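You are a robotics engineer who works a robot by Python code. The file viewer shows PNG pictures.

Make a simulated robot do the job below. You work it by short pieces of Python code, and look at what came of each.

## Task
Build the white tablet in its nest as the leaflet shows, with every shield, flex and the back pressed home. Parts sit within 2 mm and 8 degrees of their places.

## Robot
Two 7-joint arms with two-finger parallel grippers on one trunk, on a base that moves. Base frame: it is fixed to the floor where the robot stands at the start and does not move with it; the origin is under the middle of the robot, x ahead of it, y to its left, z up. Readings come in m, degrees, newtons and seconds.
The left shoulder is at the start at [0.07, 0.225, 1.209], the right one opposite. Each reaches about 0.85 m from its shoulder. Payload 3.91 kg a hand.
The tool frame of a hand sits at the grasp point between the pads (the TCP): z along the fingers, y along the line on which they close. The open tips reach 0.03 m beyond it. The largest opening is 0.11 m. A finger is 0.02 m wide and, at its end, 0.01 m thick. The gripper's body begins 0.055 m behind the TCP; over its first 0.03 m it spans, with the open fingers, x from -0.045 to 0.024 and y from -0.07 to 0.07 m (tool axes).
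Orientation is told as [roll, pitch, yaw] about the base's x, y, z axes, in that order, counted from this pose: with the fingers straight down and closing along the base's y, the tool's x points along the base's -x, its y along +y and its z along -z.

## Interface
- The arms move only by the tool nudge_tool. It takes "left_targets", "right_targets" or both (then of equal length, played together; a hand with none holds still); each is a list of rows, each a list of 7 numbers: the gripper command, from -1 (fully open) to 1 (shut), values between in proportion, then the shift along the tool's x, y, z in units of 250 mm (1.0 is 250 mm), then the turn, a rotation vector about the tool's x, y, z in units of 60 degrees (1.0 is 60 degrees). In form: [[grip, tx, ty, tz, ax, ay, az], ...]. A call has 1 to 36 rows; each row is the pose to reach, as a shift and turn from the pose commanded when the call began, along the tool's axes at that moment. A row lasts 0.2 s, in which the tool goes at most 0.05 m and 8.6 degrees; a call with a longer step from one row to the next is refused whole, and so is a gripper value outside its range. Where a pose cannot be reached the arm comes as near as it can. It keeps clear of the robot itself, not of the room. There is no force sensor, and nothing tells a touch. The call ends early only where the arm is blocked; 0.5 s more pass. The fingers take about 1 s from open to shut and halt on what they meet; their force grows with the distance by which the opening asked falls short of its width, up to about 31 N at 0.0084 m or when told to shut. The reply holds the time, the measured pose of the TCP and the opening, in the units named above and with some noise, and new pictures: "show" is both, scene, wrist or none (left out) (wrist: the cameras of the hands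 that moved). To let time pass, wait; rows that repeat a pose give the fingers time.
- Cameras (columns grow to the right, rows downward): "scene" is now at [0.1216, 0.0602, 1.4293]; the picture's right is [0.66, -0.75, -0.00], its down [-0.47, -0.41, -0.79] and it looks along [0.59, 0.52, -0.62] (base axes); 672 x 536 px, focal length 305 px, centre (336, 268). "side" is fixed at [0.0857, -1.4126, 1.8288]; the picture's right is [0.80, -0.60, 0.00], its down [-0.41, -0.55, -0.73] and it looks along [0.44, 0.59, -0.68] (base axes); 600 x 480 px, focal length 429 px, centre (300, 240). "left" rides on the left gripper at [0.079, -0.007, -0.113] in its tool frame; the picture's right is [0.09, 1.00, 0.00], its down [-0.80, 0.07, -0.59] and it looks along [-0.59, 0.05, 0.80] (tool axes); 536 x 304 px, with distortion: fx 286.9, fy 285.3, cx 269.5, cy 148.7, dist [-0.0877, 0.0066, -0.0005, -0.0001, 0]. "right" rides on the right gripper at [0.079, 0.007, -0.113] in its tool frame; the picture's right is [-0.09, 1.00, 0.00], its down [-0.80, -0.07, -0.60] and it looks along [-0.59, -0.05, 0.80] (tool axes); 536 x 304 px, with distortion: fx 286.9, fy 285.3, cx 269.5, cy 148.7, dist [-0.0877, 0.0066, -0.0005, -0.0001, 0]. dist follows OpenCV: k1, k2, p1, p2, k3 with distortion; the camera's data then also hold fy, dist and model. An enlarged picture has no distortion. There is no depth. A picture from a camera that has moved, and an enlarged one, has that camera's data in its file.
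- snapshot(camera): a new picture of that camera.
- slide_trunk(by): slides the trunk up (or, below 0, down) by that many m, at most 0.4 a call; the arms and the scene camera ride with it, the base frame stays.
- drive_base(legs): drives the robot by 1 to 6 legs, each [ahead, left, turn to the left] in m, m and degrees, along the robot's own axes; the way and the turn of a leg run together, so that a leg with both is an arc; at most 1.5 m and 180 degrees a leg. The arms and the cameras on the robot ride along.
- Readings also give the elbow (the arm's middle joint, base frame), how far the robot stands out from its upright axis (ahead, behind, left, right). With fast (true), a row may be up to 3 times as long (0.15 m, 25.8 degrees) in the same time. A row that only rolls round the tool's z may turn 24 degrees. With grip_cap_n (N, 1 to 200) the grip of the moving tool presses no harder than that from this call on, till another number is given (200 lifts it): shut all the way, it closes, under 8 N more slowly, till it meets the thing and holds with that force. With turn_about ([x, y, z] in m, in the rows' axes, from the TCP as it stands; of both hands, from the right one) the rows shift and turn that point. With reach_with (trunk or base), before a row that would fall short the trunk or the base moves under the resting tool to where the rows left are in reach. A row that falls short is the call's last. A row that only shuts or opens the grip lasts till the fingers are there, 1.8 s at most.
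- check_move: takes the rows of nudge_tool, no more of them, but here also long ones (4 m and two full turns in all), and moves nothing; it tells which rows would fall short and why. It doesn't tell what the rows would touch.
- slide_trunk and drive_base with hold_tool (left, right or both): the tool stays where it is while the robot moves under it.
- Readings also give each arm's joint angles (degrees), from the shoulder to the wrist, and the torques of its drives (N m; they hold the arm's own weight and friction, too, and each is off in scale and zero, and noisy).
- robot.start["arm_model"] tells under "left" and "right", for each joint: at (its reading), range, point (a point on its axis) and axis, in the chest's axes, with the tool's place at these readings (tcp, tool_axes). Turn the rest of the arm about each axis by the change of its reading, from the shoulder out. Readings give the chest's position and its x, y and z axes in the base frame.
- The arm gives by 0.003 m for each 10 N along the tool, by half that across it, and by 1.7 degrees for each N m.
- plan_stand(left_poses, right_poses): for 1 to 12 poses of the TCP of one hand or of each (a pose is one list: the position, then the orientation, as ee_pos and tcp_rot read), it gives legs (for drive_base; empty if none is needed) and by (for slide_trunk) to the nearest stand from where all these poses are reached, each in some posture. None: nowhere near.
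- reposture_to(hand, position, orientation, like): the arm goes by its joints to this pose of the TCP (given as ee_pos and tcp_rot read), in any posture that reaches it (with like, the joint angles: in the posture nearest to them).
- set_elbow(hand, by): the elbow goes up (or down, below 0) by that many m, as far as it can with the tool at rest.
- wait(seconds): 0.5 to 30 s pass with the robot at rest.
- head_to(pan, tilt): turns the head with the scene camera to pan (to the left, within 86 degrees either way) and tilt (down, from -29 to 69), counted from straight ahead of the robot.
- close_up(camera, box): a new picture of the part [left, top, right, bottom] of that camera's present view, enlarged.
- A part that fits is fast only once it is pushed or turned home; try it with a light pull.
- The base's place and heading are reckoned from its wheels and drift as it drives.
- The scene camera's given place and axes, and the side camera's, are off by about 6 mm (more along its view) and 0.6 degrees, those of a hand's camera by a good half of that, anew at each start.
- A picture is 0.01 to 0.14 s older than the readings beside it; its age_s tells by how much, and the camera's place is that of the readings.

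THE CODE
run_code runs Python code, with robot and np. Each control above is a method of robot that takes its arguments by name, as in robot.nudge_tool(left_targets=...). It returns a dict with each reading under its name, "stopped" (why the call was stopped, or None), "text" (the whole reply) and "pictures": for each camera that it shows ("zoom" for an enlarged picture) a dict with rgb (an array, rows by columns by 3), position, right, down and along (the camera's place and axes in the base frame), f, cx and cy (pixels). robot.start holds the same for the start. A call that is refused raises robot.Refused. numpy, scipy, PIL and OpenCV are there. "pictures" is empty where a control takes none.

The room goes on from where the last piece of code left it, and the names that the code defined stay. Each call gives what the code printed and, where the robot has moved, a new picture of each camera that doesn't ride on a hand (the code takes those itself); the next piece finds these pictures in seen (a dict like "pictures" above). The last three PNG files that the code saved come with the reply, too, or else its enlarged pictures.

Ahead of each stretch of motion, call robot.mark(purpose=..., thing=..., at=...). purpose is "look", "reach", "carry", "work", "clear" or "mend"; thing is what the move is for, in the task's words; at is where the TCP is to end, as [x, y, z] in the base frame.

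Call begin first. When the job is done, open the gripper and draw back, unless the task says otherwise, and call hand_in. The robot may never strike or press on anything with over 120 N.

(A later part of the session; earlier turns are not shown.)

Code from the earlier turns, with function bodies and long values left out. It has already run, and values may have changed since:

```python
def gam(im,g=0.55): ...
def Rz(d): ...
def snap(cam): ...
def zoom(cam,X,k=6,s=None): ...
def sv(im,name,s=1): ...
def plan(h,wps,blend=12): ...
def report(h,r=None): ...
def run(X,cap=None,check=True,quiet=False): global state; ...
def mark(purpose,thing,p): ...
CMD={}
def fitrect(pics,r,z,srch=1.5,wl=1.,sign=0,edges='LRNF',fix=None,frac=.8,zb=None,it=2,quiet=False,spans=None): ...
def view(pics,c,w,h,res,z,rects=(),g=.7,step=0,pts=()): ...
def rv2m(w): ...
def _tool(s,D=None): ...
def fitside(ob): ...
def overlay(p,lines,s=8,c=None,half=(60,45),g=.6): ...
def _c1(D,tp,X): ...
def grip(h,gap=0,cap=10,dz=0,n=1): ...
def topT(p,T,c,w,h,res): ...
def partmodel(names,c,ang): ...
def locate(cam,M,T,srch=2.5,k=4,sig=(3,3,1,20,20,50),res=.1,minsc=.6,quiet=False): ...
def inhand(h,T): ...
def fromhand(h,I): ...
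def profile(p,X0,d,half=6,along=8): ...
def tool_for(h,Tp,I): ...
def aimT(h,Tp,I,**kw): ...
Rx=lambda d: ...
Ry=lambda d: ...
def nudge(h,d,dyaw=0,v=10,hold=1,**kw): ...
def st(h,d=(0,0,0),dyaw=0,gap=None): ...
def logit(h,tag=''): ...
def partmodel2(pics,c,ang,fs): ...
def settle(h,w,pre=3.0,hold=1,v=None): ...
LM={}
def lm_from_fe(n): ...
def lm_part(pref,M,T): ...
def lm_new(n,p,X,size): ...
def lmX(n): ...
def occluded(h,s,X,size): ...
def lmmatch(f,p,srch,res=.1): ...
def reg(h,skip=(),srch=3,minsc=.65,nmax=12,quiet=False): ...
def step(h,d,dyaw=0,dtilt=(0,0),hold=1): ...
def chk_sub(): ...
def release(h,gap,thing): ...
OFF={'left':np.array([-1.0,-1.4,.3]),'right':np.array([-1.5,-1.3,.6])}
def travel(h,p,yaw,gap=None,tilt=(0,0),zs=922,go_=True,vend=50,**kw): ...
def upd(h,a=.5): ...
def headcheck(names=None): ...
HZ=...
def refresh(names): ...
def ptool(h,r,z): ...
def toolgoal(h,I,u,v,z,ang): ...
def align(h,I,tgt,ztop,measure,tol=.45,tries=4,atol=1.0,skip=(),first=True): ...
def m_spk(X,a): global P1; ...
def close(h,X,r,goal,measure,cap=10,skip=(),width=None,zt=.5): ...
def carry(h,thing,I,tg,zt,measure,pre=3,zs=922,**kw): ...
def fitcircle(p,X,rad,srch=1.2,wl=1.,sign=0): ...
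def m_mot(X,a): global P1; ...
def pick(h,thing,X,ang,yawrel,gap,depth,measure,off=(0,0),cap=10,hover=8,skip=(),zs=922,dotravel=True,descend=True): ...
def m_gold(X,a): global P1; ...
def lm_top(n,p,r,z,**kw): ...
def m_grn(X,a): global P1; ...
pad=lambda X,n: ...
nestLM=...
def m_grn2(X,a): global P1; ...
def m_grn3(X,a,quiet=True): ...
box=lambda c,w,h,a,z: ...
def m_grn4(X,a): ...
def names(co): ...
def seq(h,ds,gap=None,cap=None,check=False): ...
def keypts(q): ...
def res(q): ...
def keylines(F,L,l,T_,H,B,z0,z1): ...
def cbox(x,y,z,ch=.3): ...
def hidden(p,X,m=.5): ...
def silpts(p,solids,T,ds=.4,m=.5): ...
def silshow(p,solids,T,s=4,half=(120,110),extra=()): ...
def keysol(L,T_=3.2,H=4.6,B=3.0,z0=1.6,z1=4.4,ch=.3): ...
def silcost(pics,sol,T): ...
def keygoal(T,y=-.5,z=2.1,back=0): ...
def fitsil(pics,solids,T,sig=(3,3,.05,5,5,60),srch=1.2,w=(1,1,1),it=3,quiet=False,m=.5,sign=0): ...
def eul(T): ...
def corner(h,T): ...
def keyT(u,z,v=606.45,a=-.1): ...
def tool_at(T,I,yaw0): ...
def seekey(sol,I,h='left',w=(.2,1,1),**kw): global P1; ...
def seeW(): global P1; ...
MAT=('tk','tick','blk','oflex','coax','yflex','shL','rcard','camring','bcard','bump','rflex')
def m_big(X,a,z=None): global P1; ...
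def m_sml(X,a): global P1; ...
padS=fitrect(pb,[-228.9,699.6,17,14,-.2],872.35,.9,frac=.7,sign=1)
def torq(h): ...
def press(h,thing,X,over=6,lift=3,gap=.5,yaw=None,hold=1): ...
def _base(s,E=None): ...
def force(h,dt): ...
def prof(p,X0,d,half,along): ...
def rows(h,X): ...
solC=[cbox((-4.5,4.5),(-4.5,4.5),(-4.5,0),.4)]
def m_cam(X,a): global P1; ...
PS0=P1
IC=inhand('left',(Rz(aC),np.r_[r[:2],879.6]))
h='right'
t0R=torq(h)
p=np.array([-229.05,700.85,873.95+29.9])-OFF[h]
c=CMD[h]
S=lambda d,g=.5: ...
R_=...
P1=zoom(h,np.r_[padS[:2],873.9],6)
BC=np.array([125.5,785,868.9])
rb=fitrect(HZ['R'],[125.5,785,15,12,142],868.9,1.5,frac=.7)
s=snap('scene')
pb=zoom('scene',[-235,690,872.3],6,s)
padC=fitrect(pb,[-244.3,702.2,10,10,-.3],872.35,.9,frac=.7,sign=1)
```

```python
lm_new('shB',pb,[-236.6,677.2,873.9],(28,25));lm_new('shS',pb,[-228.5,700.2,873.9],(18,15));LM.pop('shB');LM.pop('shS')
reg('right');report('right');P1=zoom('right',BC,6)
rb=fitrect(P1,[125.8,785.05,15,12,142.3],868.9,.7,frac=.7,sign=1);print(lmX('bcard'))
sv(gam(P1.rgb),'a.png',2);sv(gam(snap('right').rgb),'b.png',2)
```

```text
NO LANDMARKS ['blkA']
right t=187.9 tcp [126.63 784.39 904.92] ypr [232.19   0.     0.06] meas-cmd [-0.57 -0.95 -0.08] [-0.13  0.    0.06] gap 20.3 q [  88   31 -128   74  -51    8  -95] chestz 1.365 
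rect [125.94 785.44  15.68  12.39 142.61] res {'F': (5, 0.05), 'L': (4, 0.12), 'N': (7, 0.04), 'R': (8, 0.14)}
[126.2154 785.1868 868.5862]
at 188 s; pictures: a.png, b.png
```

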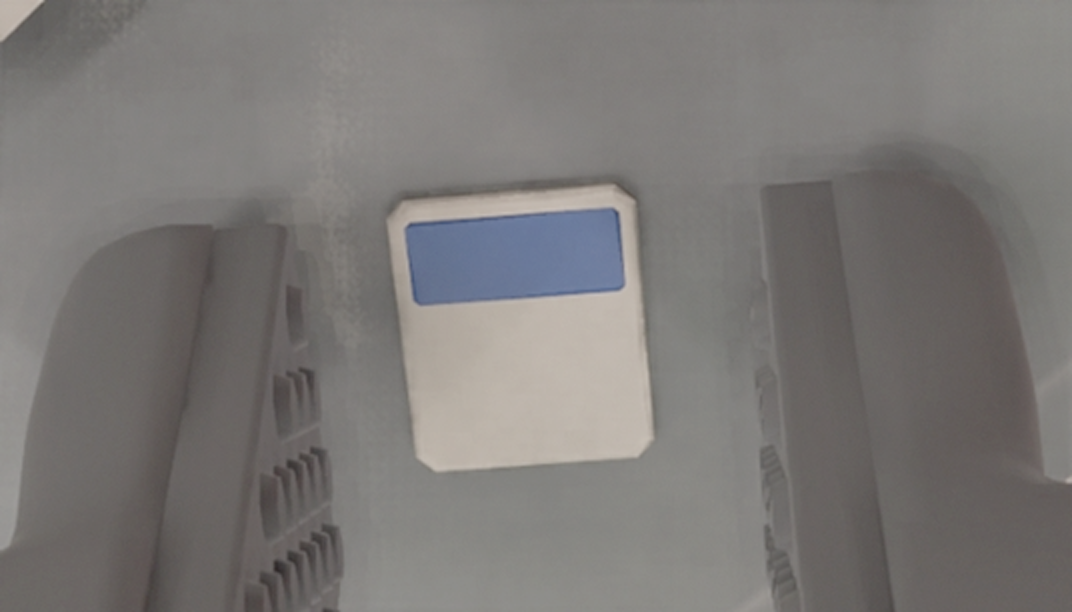

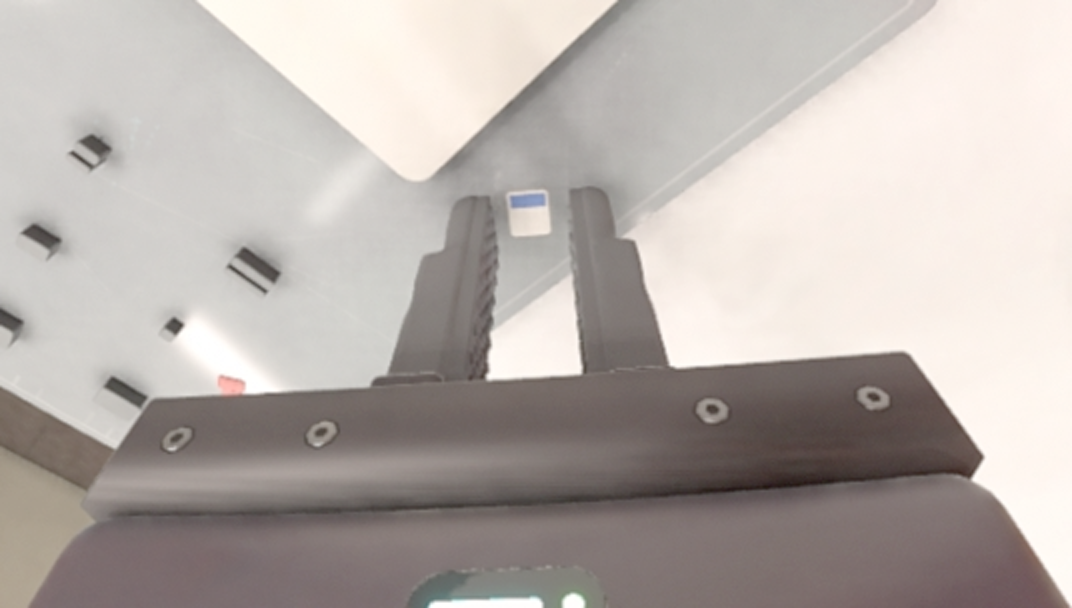

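```python
rb=fitrect(P1,[126.2,785.2,15,12,142.3],868.9,1.4,frac=.7,sign=1,zb=868.2);rb=fitrect(P1,rb,868.9,.6,frac=.7,sign=1,zb=868.2)
R_=Rz(rb[4])[:2,:2];lb=fitrect(P1,[*(rb[:2]+R_@[4.3,0]),4.4,10.4,rb[4]],868.9,1.0,frac=.7,sign=-1);dlb=R_.T@(lb[:2]-rb[:2]);print(dlb)
def m_blue(X,a):
    global P1
    P1=zoom('right',X,6);l=fitrect(P1,[*(X[:2]+Rz(a)[:2,:2]@dlb),lb[2],lb[3],a],X[2],1.2,frac=.7,sign=-1,quiet=True);l[:2]-=Rz(l[4])[:2,:2]@dlb;return l
LM.pop('camring');LM.pop('bcard')
tgC=[padC[0],padC[1],-.25];xc,yc=toolgoal('left',IC,tgC[0],tgC[1],879.7,tgC[2]);print(xc,yc)
OFF['left']=np.array([0,-1.5,-.1]);mark('carry','camera',xc)
XL=travel('left',xc+[0,0,1.5],yc[0],go_=False,vend=40)
XR=plan('right',[dict(p=np.r_[rb[:2],901]-[-.7,-.8,.5],v=20),dict(p=np.r_[rb[:2],897.8]-[-.7,-.8,.5],v=12)])
run({'left':XL,'right':XR},quiet=True)
IC,e=align('left',IC,tgC,879.7,m_cam,tries=0,skip=MAT);report('left');a1=gam(P1.rgb)
reg('right');report('right');r=m_blue(np.r_[rb[:2],868.9],rb[4]);print(r,inhand('right',(Rz(r[4]),np.r_[r[:2],868.9]))[1])
sv(np.vstack([a1,P1.rgb]),'a.png',1.6)
```

```text
rect [126.16 783.52  14.57  11.84 142.35] res {'F': (10, 0.02), 'L': (10, 0.0), 'N': (2, 0.02), 'R': (10, 0.02)}
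rect [126.15 783.53  14.56  11.85 142.38] res {'F': (10, 0.02), 'L': (10, 0.01), 'N': (10, 0.02), 'R': (10, 0.02)}
rect [122.8  786.16   4.51  10.36 142.11] res {'F': (10, 0.01), 'L': (10, 0.01), 'N': (10, 0.0), 'R': (10, 0.0)}
[ 4.2668 -0.0347]
[-244.8318  702.4855  908.0483] [-90.25     0.2217  -0.2865]
0 err [1.22 1.16 2.35] ang -0.4 off [ 0.85 -0.5   0.75] inhand [-0.66 -0.03 28.35]
left t=190.4 tcp [-243.98  703.49  910.4 ] ypr [-90.65  -0.06  -0.22] meas-cmd [ 0.85 -0.5   0.75] [-0.4  -0.06 -0.22] gap 8.2 q [  71   32 -100   89  -69  -16   55] chestz 1.363 
NO LANDMARKS []
right t=190.4 tcp [126.93 782.99 898.42] ypr [232.16  -0.08   0.12] meas-cmd [ 0.08 -1.34  1.12] [-0.16 -0.08  0.12] gap 20.4 q [  87   30 -128   74  -51    8  -95] chestz 1.363 
[127.2362 783.7797   4.5229  10.4177 141.9623] [ 0.1835  0.7716 29.5216]
at 192 s; pictures: scene, side, a.png
```

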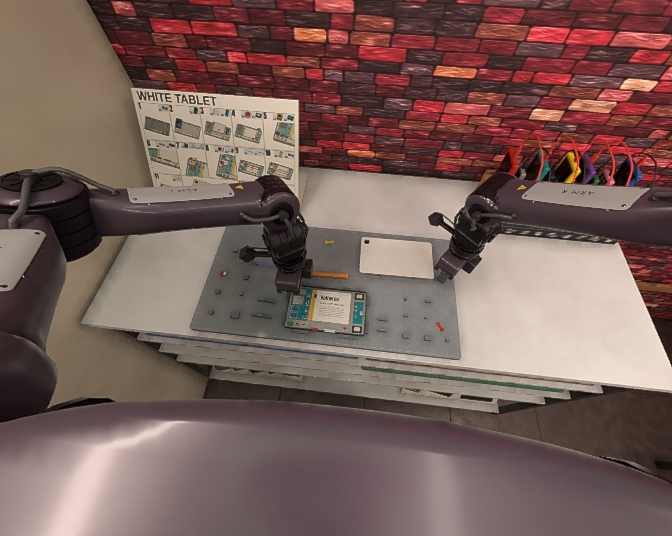

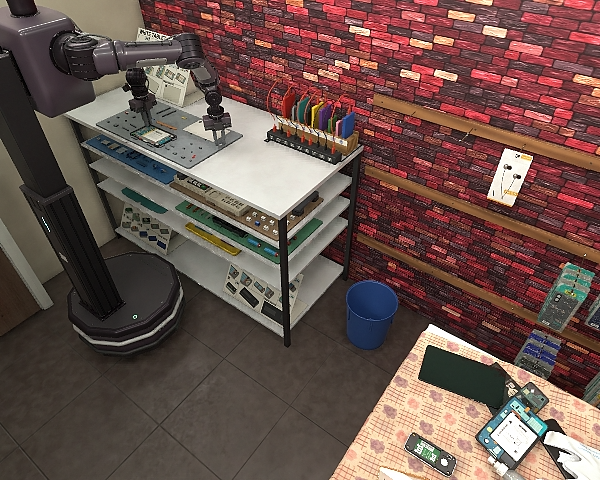

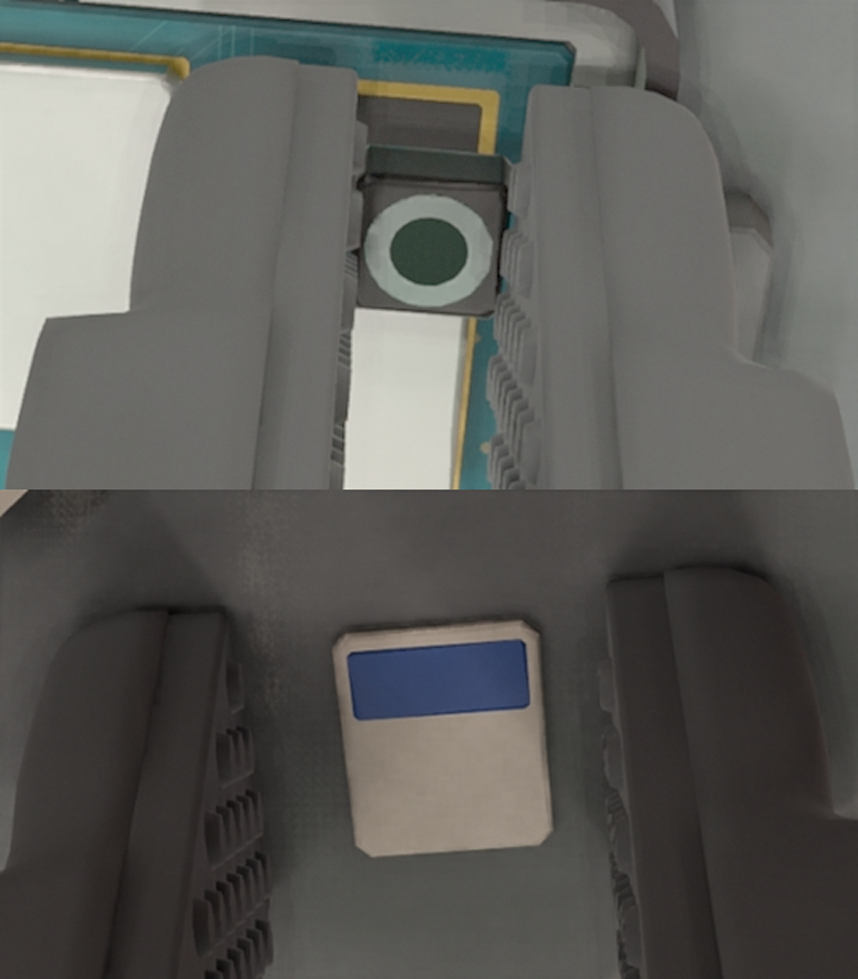

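```python
xc,yc=toolgoal('left',IC,tgC[0],tgC[1],879.75,tgC[2]);dL=xc-OFF['left']-CMD['left']['p'];print(dL)
run({'left':np.array([st('left',dL)]*2),'right':np.array([st('right',gap=0)]*2)},10,check=False,quiet=True)
IC,e=align('left',IC,tgC,879.7,m_cam,tries=0,skip=MAT);report('left');a1=gam(P1.rgb)
x,_=report('right');r=m_blue(np.r_[x[:2],868.9],rb[4]);IBC=inhand('right',(Rz(r[4]),np.r_[r[:2],868.9]));print(r,IBC[1])
sv(np.vstack([a1,P1.rgb]),'a.png',1.6)
```

```text
[-0.8254 -0.5257 -1.8731]
0 err [-0.54 -0.04  0.51] ang -0.29 off [-0.12 -1.13  0.78] inhand [-0.65 -0.03 28.35]
left t=197.0 tcp [-245.77  702.33  908.56] ypr [-90.54   0.03  -0.3 ] meas-cmd [-0.12 -1.13  0.78] [-0.29  0.03 -0.3 ] gap 8.2 q [  71   32 -100   89  -69  -16   55] chestz 1.363 
right t=197.0 tcp [127.35 783.45 898.05] ypr [232.11   0.06  -0.03] meas-cmd [ 0.5  -0.88  0.75] [-0.21  0.06 -0.03] gap 11.2 q [  87   30 -128   74  -51    8  -95] chestz 1.363 
[127.1864 783.4376   4.5006  10.4034 142.2569] [ 0.1379 -0.0848 29.0463]
at 199 s; pictures: scene, side, a.png
```

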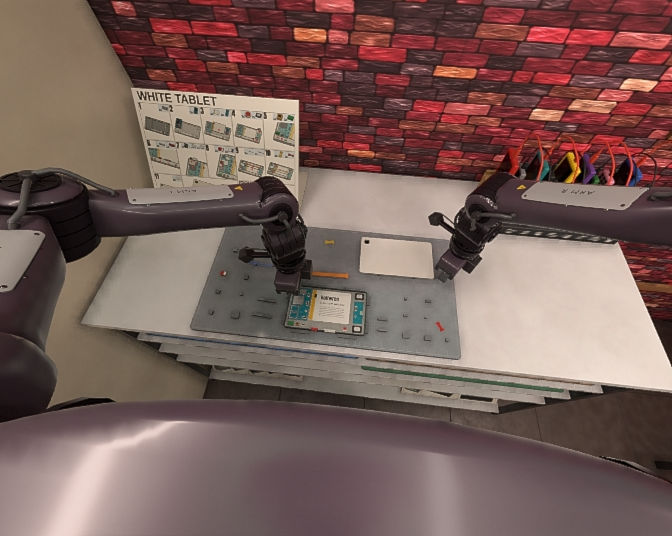

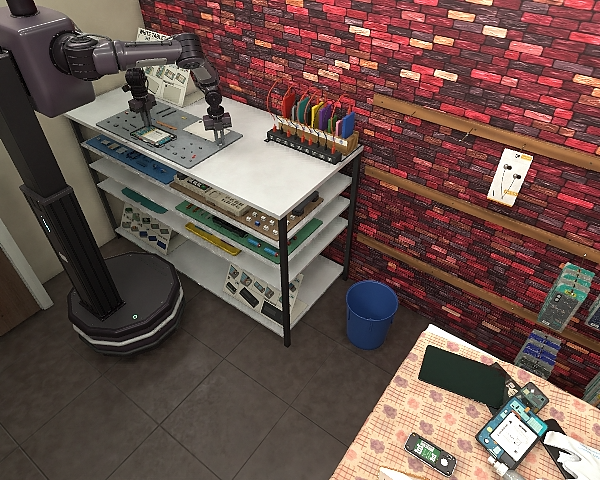

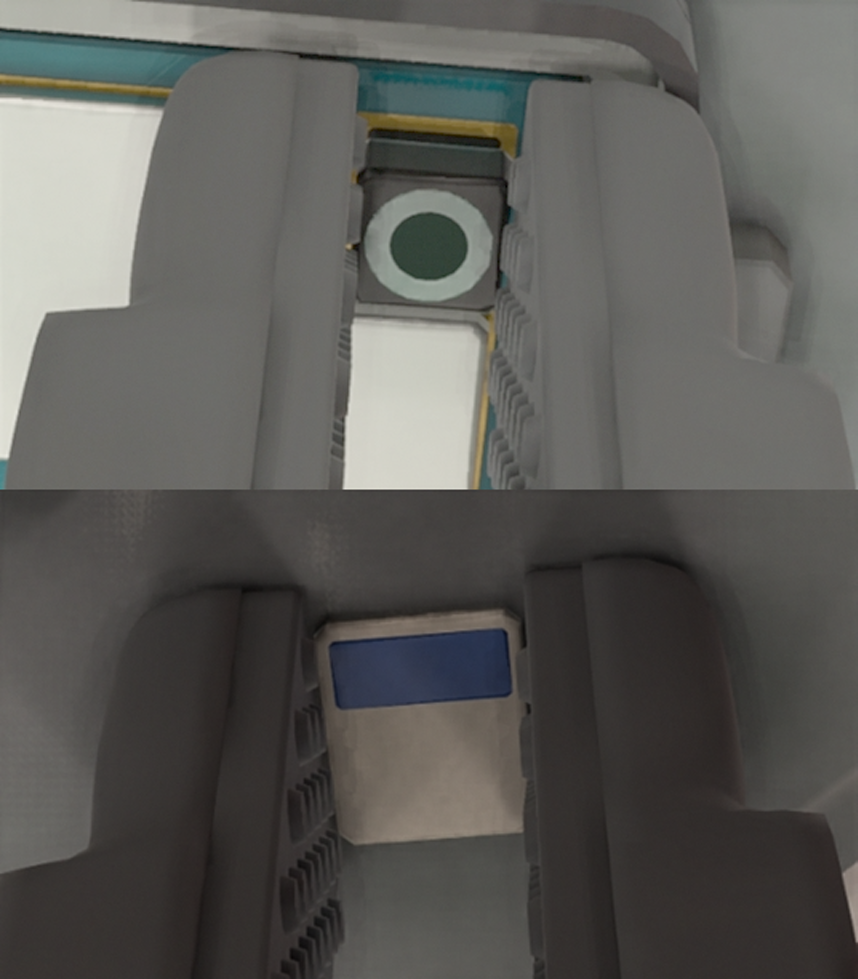

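```python
release('left',12.5,'camera')
reg('left',skip=MAT,quiet=True);report('left');r=m_cam(np.r_[padC[:2],876.85],0);print(r,padC)
print(fitsil(P1,solC,(Rz(0),np.r_[r[:2],876.85]),sig=(.1,.1,.05,1,1,60),w=(1,.5,.5),srch=.5)[1])
sv(overlay(P1,[(box(padC,10,10,padC[4],872.35),(0,255,255)),(box(padC,9,9,padC[4],876.85),(255,0,255))],s=4,c=np.r_[padC[:2],875],half=(130,100)),'a.png');PC0=P1
```

```text
left t=199.8 tcp [-245.35  702.31  908.74] ypr [-90.58   0.08  -0.3 ] meas-cmd [ 0.31 -1.15  0.97] [-0.33  0.08 -0.3 ] gap 12.2 q [  71   32 -100   89  -69  -16   55] chestz 1.363 
[-245.2166  702.0979    2.2642    0.    ] [-244.4301  702.3244    9.9979    9.9194   -0.2351]
sil [-245.17  702.08  876.85] zyx [-0.23  0.   -0.  ] n 85 med 0.064
[-245.1697  702.0841  876.8518]
at 201 s; pictures: scene, side, a.png
```

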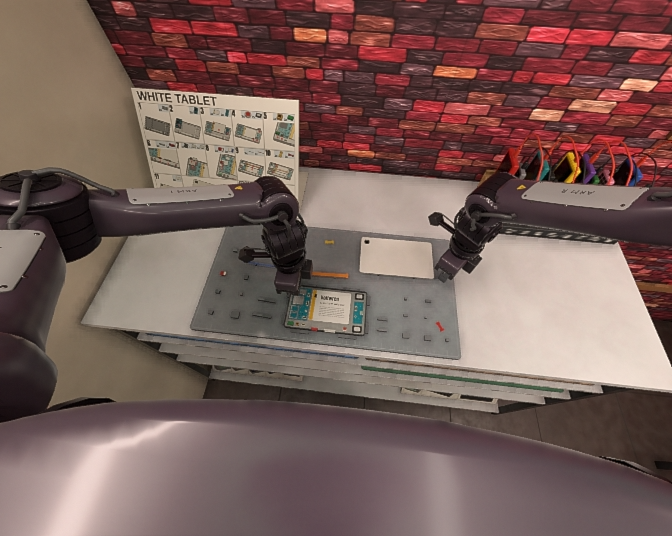

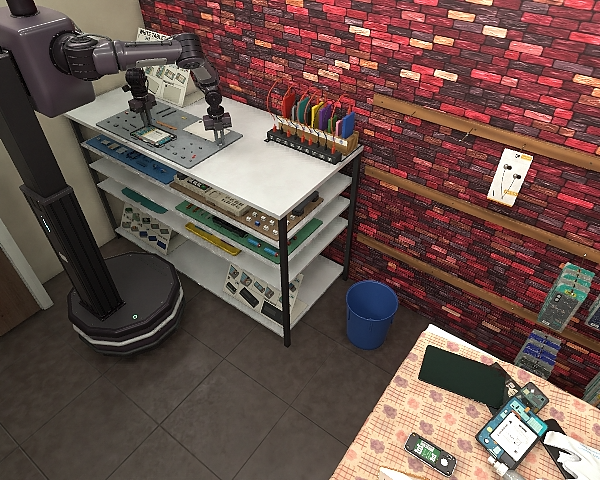

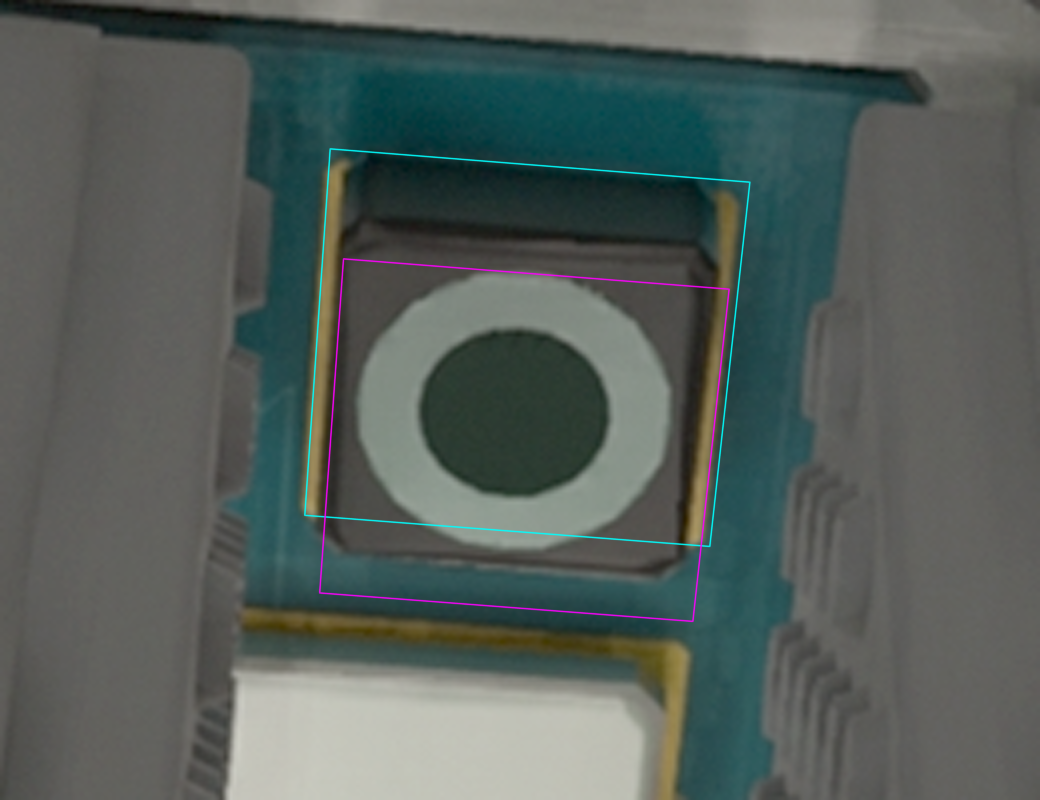

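```python
OFF['left']=np.array([.3,-1.05,.8]);t0=torq('left')
press('left','camera',[-244.9,701.9,876.85],over=5.5,lift=2)
reg('left',skip=MAT,quiet=True);report('left');print(force('left',torq('left')-t0)[0])
P1=zoom('left',np.r_[padC[:2],876],6);sv(gam(P1.rgb),'a.png',2)
s=snap('scene');prc=zoom('scene',[-439,728.5,876.3],6,s);rr=fitrect(prc,[-439,728.5,15,11,0],876.2,1.5,wl=.3,frac=.7,zb=875.2);sv(view(prc,rr[:2],30,30,.06,876.2,rects=[rr],step=5),'b.png')
```

```text
left t=203.0 tcp [-245.19  702.54  905.71] ypr [-90.65   0.2   -0.18] meas-cmd [ 0.01 -0.41  5.26] [-0.4   0.2  -0.18] gap 1.0 q [  71   32 -100   88  -69  -16   54] chestz 1.364 
[-2.7908  2.7273 14.1798]
rect [-439.34  728.45   14.81   10.82   -0.29] res {'F': (8, 0.13), 'L': (10, 0.06), 'N': (10, 0.09), 'R': (10, 0.02)}
at 205 s; pictures: scene, side, a.png, b.png
```

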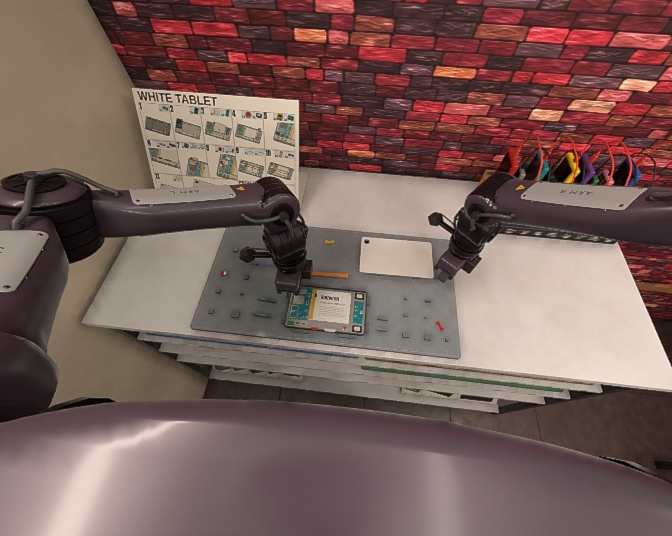

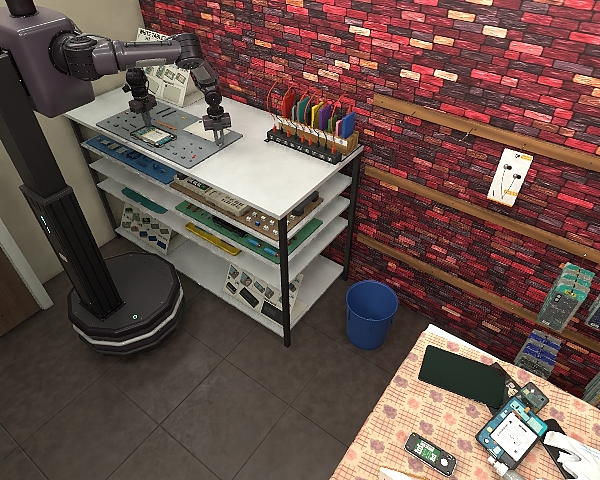

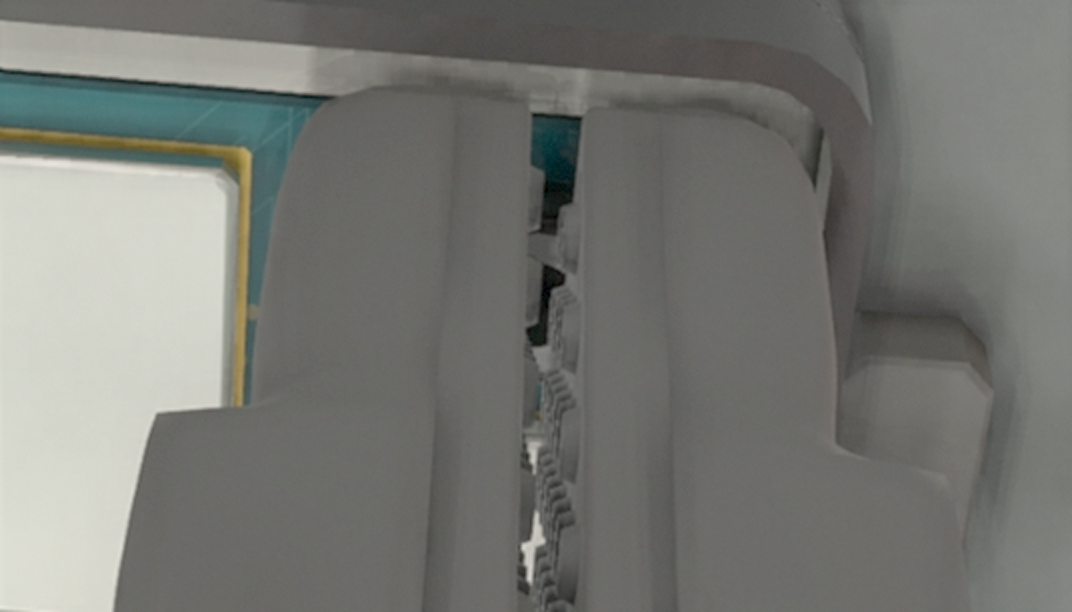

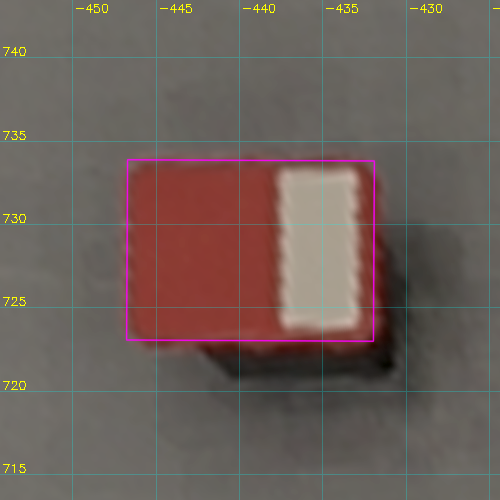

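```python
RC=np.array([-439.3,728.45,876.2]);OFF['left']=np.array([-.3,-1.6,0])
mark('reach','red card',[RC[0],RC[1],905.2])
travel('left',[RC[0],RC[1],911],-90.3,19,quiet=True)
s=snap('scene');headcheck(nestLM);refresh(nestLM)
pb=zoom('scene',[-235,670,872.3],6,s)
print(fitcircle(pb,[-244.5,702.3,876.8],3.7,1.0,sign=1),fitcircle(pb,[-244.5,702.3,876.3],3.7,1.0,sign=1))
slF=fitrect(pb,[-242,653.6,15.7,11.7,-.3],873.7,1.0,frac=.7,sign=-1);slN=fitrect(pb,[-242,636.9,15.7,12.7,-.3],873.7,1.0,frac=.7,sign=-1)
oF=fitrect(pb,[slF[0],slF[1],19.3,15.3,-.3],873.7,.8,frac=.7,sign=1);oN=fitrect(pb,[slN[0],slN[1],19.3,16.3,-.3],873.7,.8,frac=.7,sign=1)
sv(view(pb,(-235,670),50,90,.08,873.7,rects=[slF,slN,oF,oN],step=5),'a.png')
reg('left',skip=('rcard',));report('left');P1=zoom('left',RC,6);sv(gam(P1.rgb),'b.png',2)
```

```text
{'nconn': (0.99, (0.2, 0.1)), 'batf0': (0.97, (0.2, 0.1)), 'batf1': (0.98, (0.1, 0.1)), 'batf2': (0.91, (0.1, 0.1)), 'batf3': (0.92, (0.1, 0.1)), 'batf4': (0.97, (0.1, 0.1)), 'mconn1': (0.93, (-0.3, 0.2)), 'mconn2': (0.85, (-0.3, 0.3)), 'mconn4': (0.76, (-0.1, 0.2)), 'mslots': (0.88, (-0.2, 0.1)), 'subf0': (0.91, (0.1, 0.1)), 'subf1': (0.85, (0.1, 0.1)), 'subf2': (0.93, (0.2, 0.1)), 'subf3': (0.8, (0.2, 0.1)), 'spk1': (0.98, (0.1, 0.1)), 'spk2': (0.94, (0.1, 0.1)), 'mot': (0.74, (0.1, 0.1)), 'blkA': (0.97, (0.0, 0.1)), 'blkB': (0.98, (0.0, 0.1)), 'goldin': (0.85, (0.1, 0.0)), 'grn': (0.92, (0.1, 0.2)), 'redkey': (0.92, (0.1, 0.1))}
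(array([-244.7065,  702.3207]), np.float64(3.7108551513802834), np.float64(0.047041700166669295)) (array([-244.7853,  702.5587]), np.float64(3.703937572767309), np.float64(0.045624020377072194))
rect [-241.89  654.32   15.58   11.68   -0.4 ] res {'F': (10, 0.07), 'L': (10, 0.06), 'N': (10, 0.08), 'R': (10, 0.05)}
rect [-241.92  637.35   15.61   12.6    -0.27] res {'F': (10, 0.08), 'L': (10, 0.04), 'N': (10, 0.07), 'R': (10, 0.03)}
rect [-241.9   654.33   19.29   15.24   -0.2 ] res {'F': (10, 0.04), 'L': (10, 0.06), 'N': (10, 0.06), 'R': (10, 0.06)}
rect [-241.94  637.35   19.32   16.24    0.03] res {'F': (10, 0.07), 'L': (10, 0.03), 'N': (10, 0.06), 'R': (10, 0.06)}
reg [-0.68 -0.47 -0.14  0.    0.01 -0.31] sd [0.22 0.29 0.34] {'tk-440': 0.01, 'tk-400': 0.01}
left t=207.5 tcp [-438.14  729.27  911.68] ypr [-90.61  -0.09  -0.  ] meas-cmd [ 0.86 -0.78  0.68] [-0.31 -0.09 -0.  ] gap 19.0 q [  73   54 -101   84  -64   -8   29] chestz 1.363
at 208 s; pictures: scene, side, a.png, b.png
```

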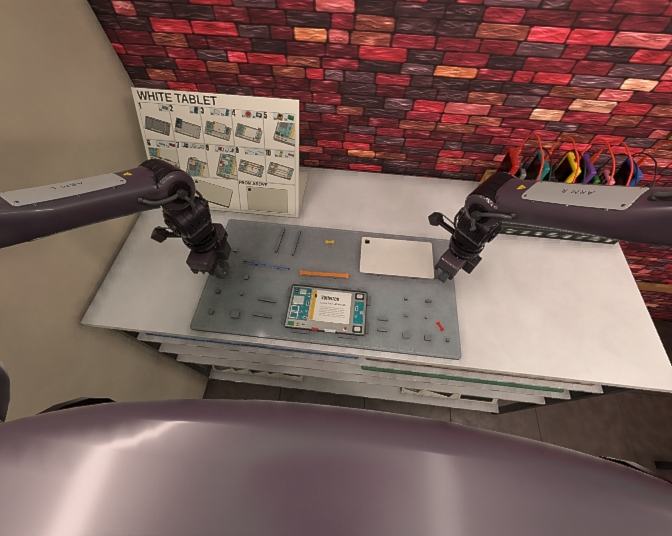

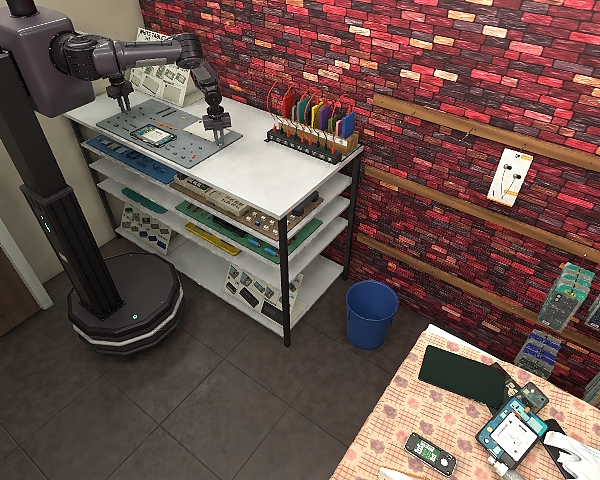

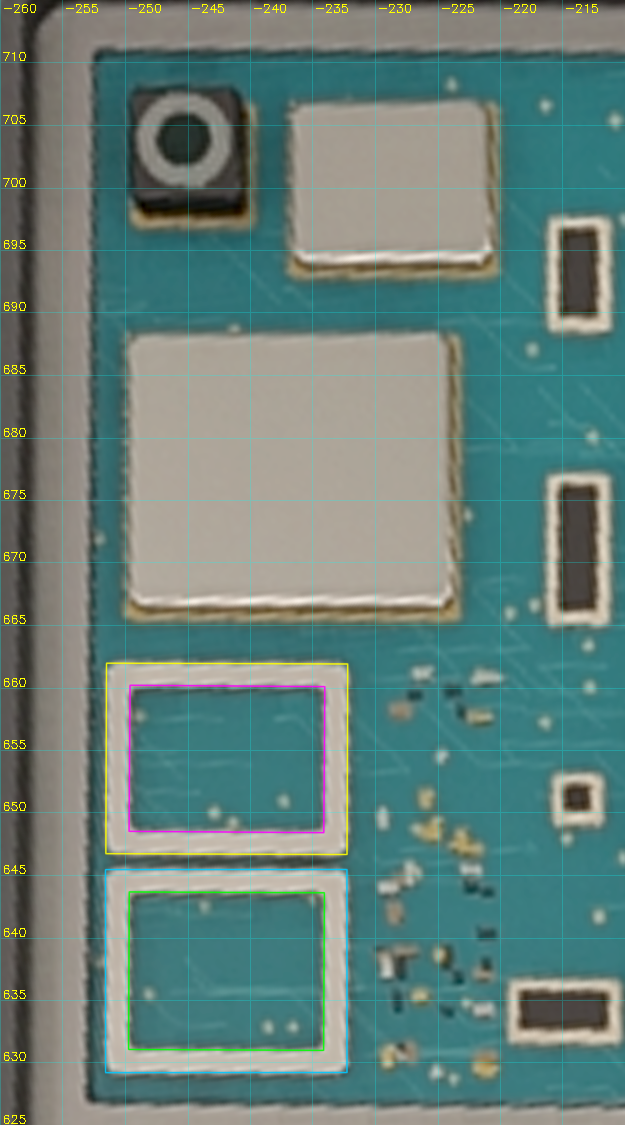

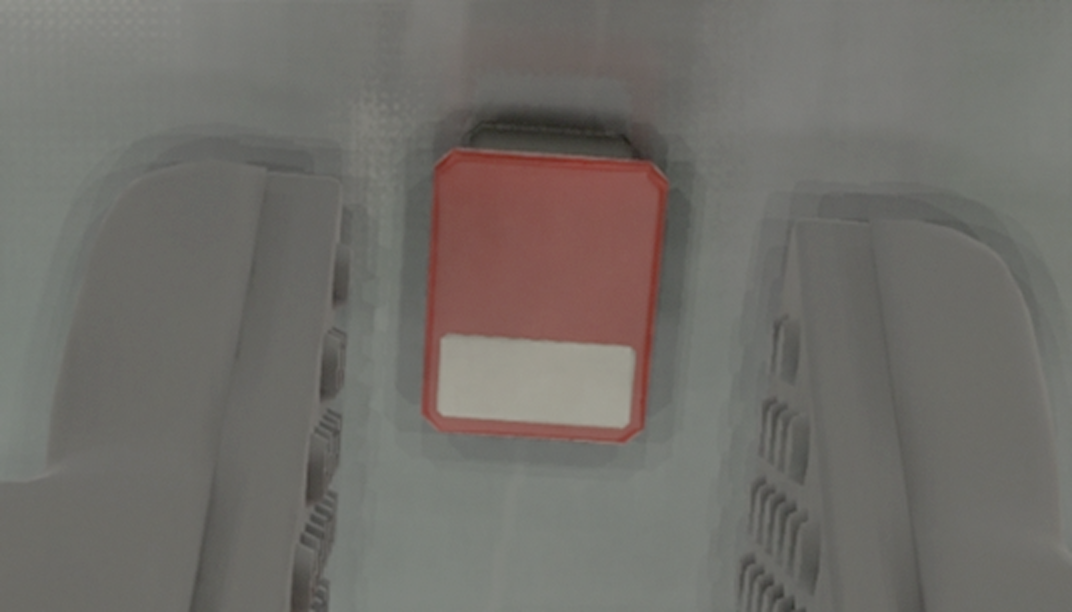

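```python
lm_new('camin',pb,[-244.72,702.45,876.55],8.5);lm_new('coaxS',pb,[-213.8,651.2,873.4],7);nestLM+=['camin','coaxS']
rr=fitrect(P1,[-439.3,728.45,15,11,-.3],876.1,1.2,wl=.2,frac=.7,zb=875.3)
R_=Rz(rr[4])[:2,:2];lr=fitrect(P1,[*(rr[:2]+R_@[4.2,0]),4.5,9.5,rr[4]],876.2,1.0,frac=.7,sign=1);dlr=R_.T@(lr[:2]-rr[:2]);print(dlr)
def m_red(X,a):
    global P1
    P1=zoom('left',X,6);l=fitrect(P1,[*(X[:2]+Rz(a)[:2,:2]@dlr),lr[2],lr[3],a],X[2],.7,frac=.7,sign=1,quiet=True);l[:2]-=Rz(l[4])[:2,:2]@dlr;return l
upd('left');goalR=np.r_[rr[:2],905.15];dL=goalR-OFF['left']-CMD['left']['p']
tgN=[-241.93,637.35,-.25];xn,yn=tool_at((Rz(tgN[2]),np.r_[tgN[:2],874.8]),IBC,90);print(xn,yn)
OFF['right']=np.array([-1.1,-1.6,1.6]);mark('carry','white and blue card',xn)
XR=travel('right',xn+[0,0,2.5],yn[0],go_=False,vend=40)
run({'left':np.array([st('left',dL*[1,1,.5]),st('left',dL)]),'right':XR},quiet=True)
IBC,e=align('right',IBC,tgN,874.8,m_blue,tries=0,skip=MAT+('mslots',));report('right');a1=P1.rgb
reg('left',skip=('rcard',),quiet=True);report('left');r=m_red(np.r_[rr[:2],876.2],rr[4]);print(r,inhand('left',(Rz(r[4]),np.r_[r[:2],876.2]))[1])
sv(np.vstack([a1,gam(P1.rgb)]),'a.png',1.6)
```

```text
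rect [-439.47  728.71   14.73   10.97    0.42] res {'F': (10, 0.0), 'L': (10, 0.0), 'N': (10, 0.0), 'R': (10, 0.0)}
rect [-435.28  728.72    4.5     9.41    0.37] res {'F': (10, 0.01), 'L': (10, 0.02), 'N': (10, 0.0), 'R': (10, 0.0)}
[ 4.1839 -0.0219]
[-242.0544  637.2351  903.8463] [89.6     0.0611 -0.0282]
0 err [0.11 0.04 2.05] ang 0.03 off [-0.98 -1.45  1.15] inhand [ 0.24 -0.07 29.05]
right t=213.4 tcp [-241.93  637.39  905.9 ] ypr [89.7  -0.13 -0.25] meas-cmd [-0.98 -1.45  1.15] [ 0.1  -0.13 -0.25] gap 11.1 q [  67  -12 -101   64  -74  -17   75] chestz 1.365 
left t=213.4 tcp [-439.84  728.63  905.06] ypr [-90.59  -0.1   -0.02] meas-cmd [-0.09 -1.27  0.25] [-0.29 -0.1  -0.02] gap 19.0 q [  72   54 -102   83  -63   -8   29] chestz 1.365 
[-439.4827  728.5269    4.4598    9.3698    0.478 ] [-0.3469 -0.1489 28.862 ]
at 213 s; pictures: scene, side, a.png
```

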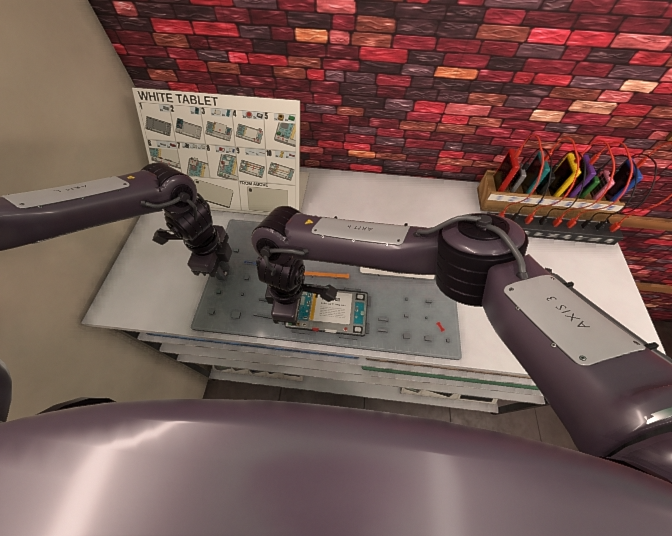

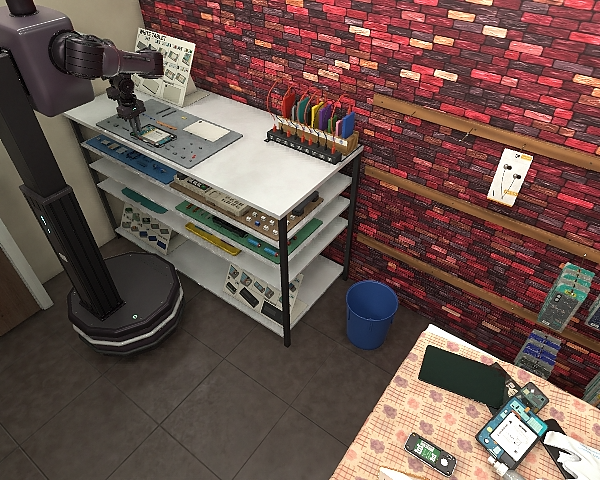

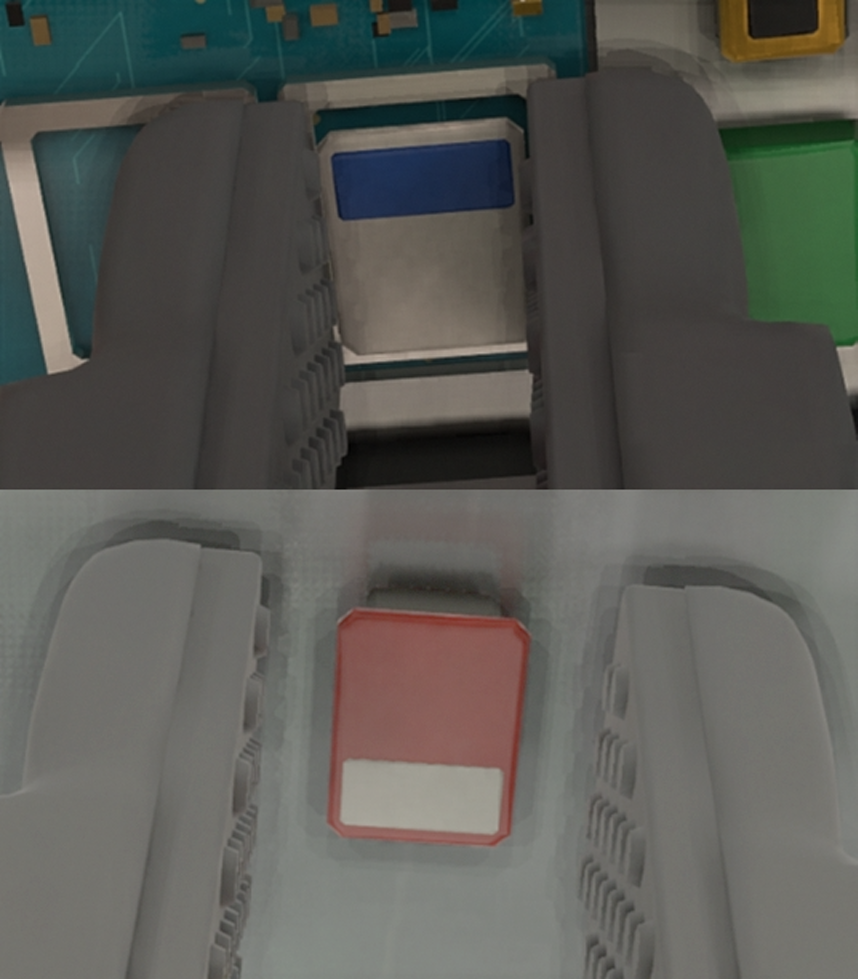

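```python
run({'left':np.array([st('left',gap=0)]),'right':np.array([st('right',[-.05,0,-2.2])])},10,check=False,quiet=True)
IBC,e=align('right',IBC,tgN,874.8,m_blue,tries=0,skip=MAT+('mslots',));report('right');a1=P1.rgb
reg('left',skip=('rcard',),quiet=True);x,_=report('left');r=m_red(np.r_[rr[0],x[1],876.2],rr[4]);IRC=inhand('left',(Rz(r[4]),np.r_[r[:2],876.2]));print(r,IRC[1])
sv(np.vstack([a1,gam(P1.rgb)]),'a.png',1.6)
```

```text
0 err [-0.14  0.38  0.23] ang 0.11 off [-1.14 -1.09  1.53] inhand [ 0.21 -0.07 29.05]
right t=214.6 tcp [-242.15  637.74  904.07] ypr [89.74 -0.16 -0.26] meas-cmd [-1.14 -1.09  1.53] [ 0.14 -0.16 -0.26] gap 11.1 q [  67  -12 -102   63  -74  -17   75] chestz 1.365 
left t=214.6 tcp [-439.23  729.2   905.28] ypr [-90.62   0.12  -0.29] meas-cmd [ 0.52 -0.69  0.47] [-0.32  0.12 -0.29] gap 6.2 q [  72   53 -102   83  -63   -7   28] chestz 1.365 
[-439.5494  729.2056    4.9401    8.5982    1.5899] [ 0.4731  0.0582 29.0782]
at 215 s; pictures: scene, side, a.png
```

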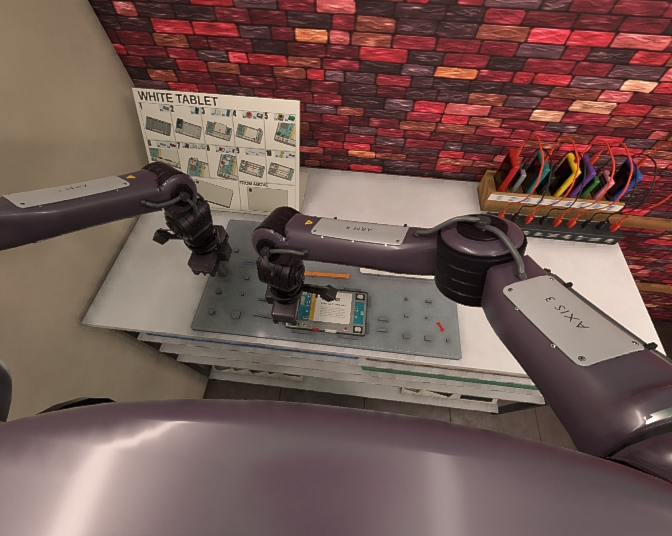

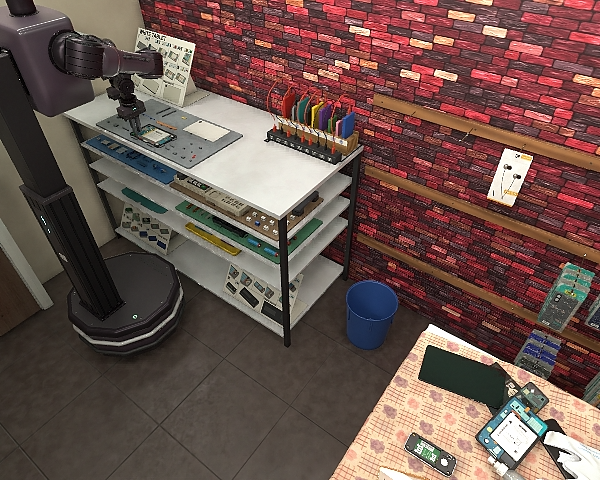

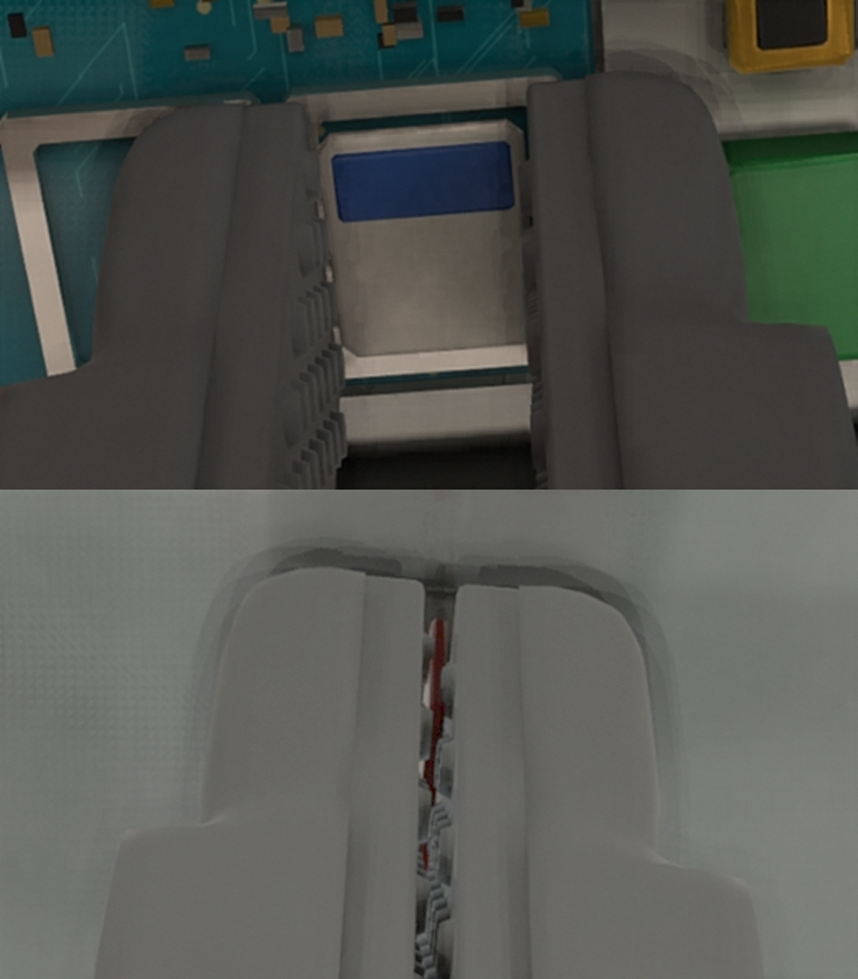

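```python
release('right',14.8,'white and blue card')
reg('right',skip=MAT+('mslots',),quiet=True);report('right');r=m_blue(np.r_[tgN[:2],873.15],0);print(r,tgN)
sv(overlay(P1,[(box(tgN,15.7,12.7,-.25,873.7),(0,255,255))],s=4,c=np.r_[tgN[:2],873],half=(130,100)),'a.png')
report('left');P1=zoom('left',[-439.5,729,878],6);sv(gam(P1.rgb),'b.png',2)
s=snap('scene');sv(gam(zoom('scene',[-439.5,729,878],14,s).rgb),'c.png',1.3)
```

```text
right t=215.3 tcp [-242.07  637.76  904.22] ypr [89.63 -0.22 -0.21] meas-cmd [-1.07 -1.07  1.68] [ 0.03 -0.22 -0.21] gap 14.1 q [  67  -12 -101   63  -74  -17   75] chestz 1.365 
[-242.2892  637.2055    4.5092   10.4032    0.0494] [-241.93, 637.35, -0.25]
left t=215.3 tcp [-439.39  728.48  904.73] ypr [-90.62   0.15  -0.32] meas-cmd [ 0.36 -1.42 -0.08] [-0.32  0.15 -0.32] gap 0.1 q [  72   53 -102   83  -63   -7   28] chestz 1.365
at 218 s; pictures: scene, side, a.png, b.png, c.png
```

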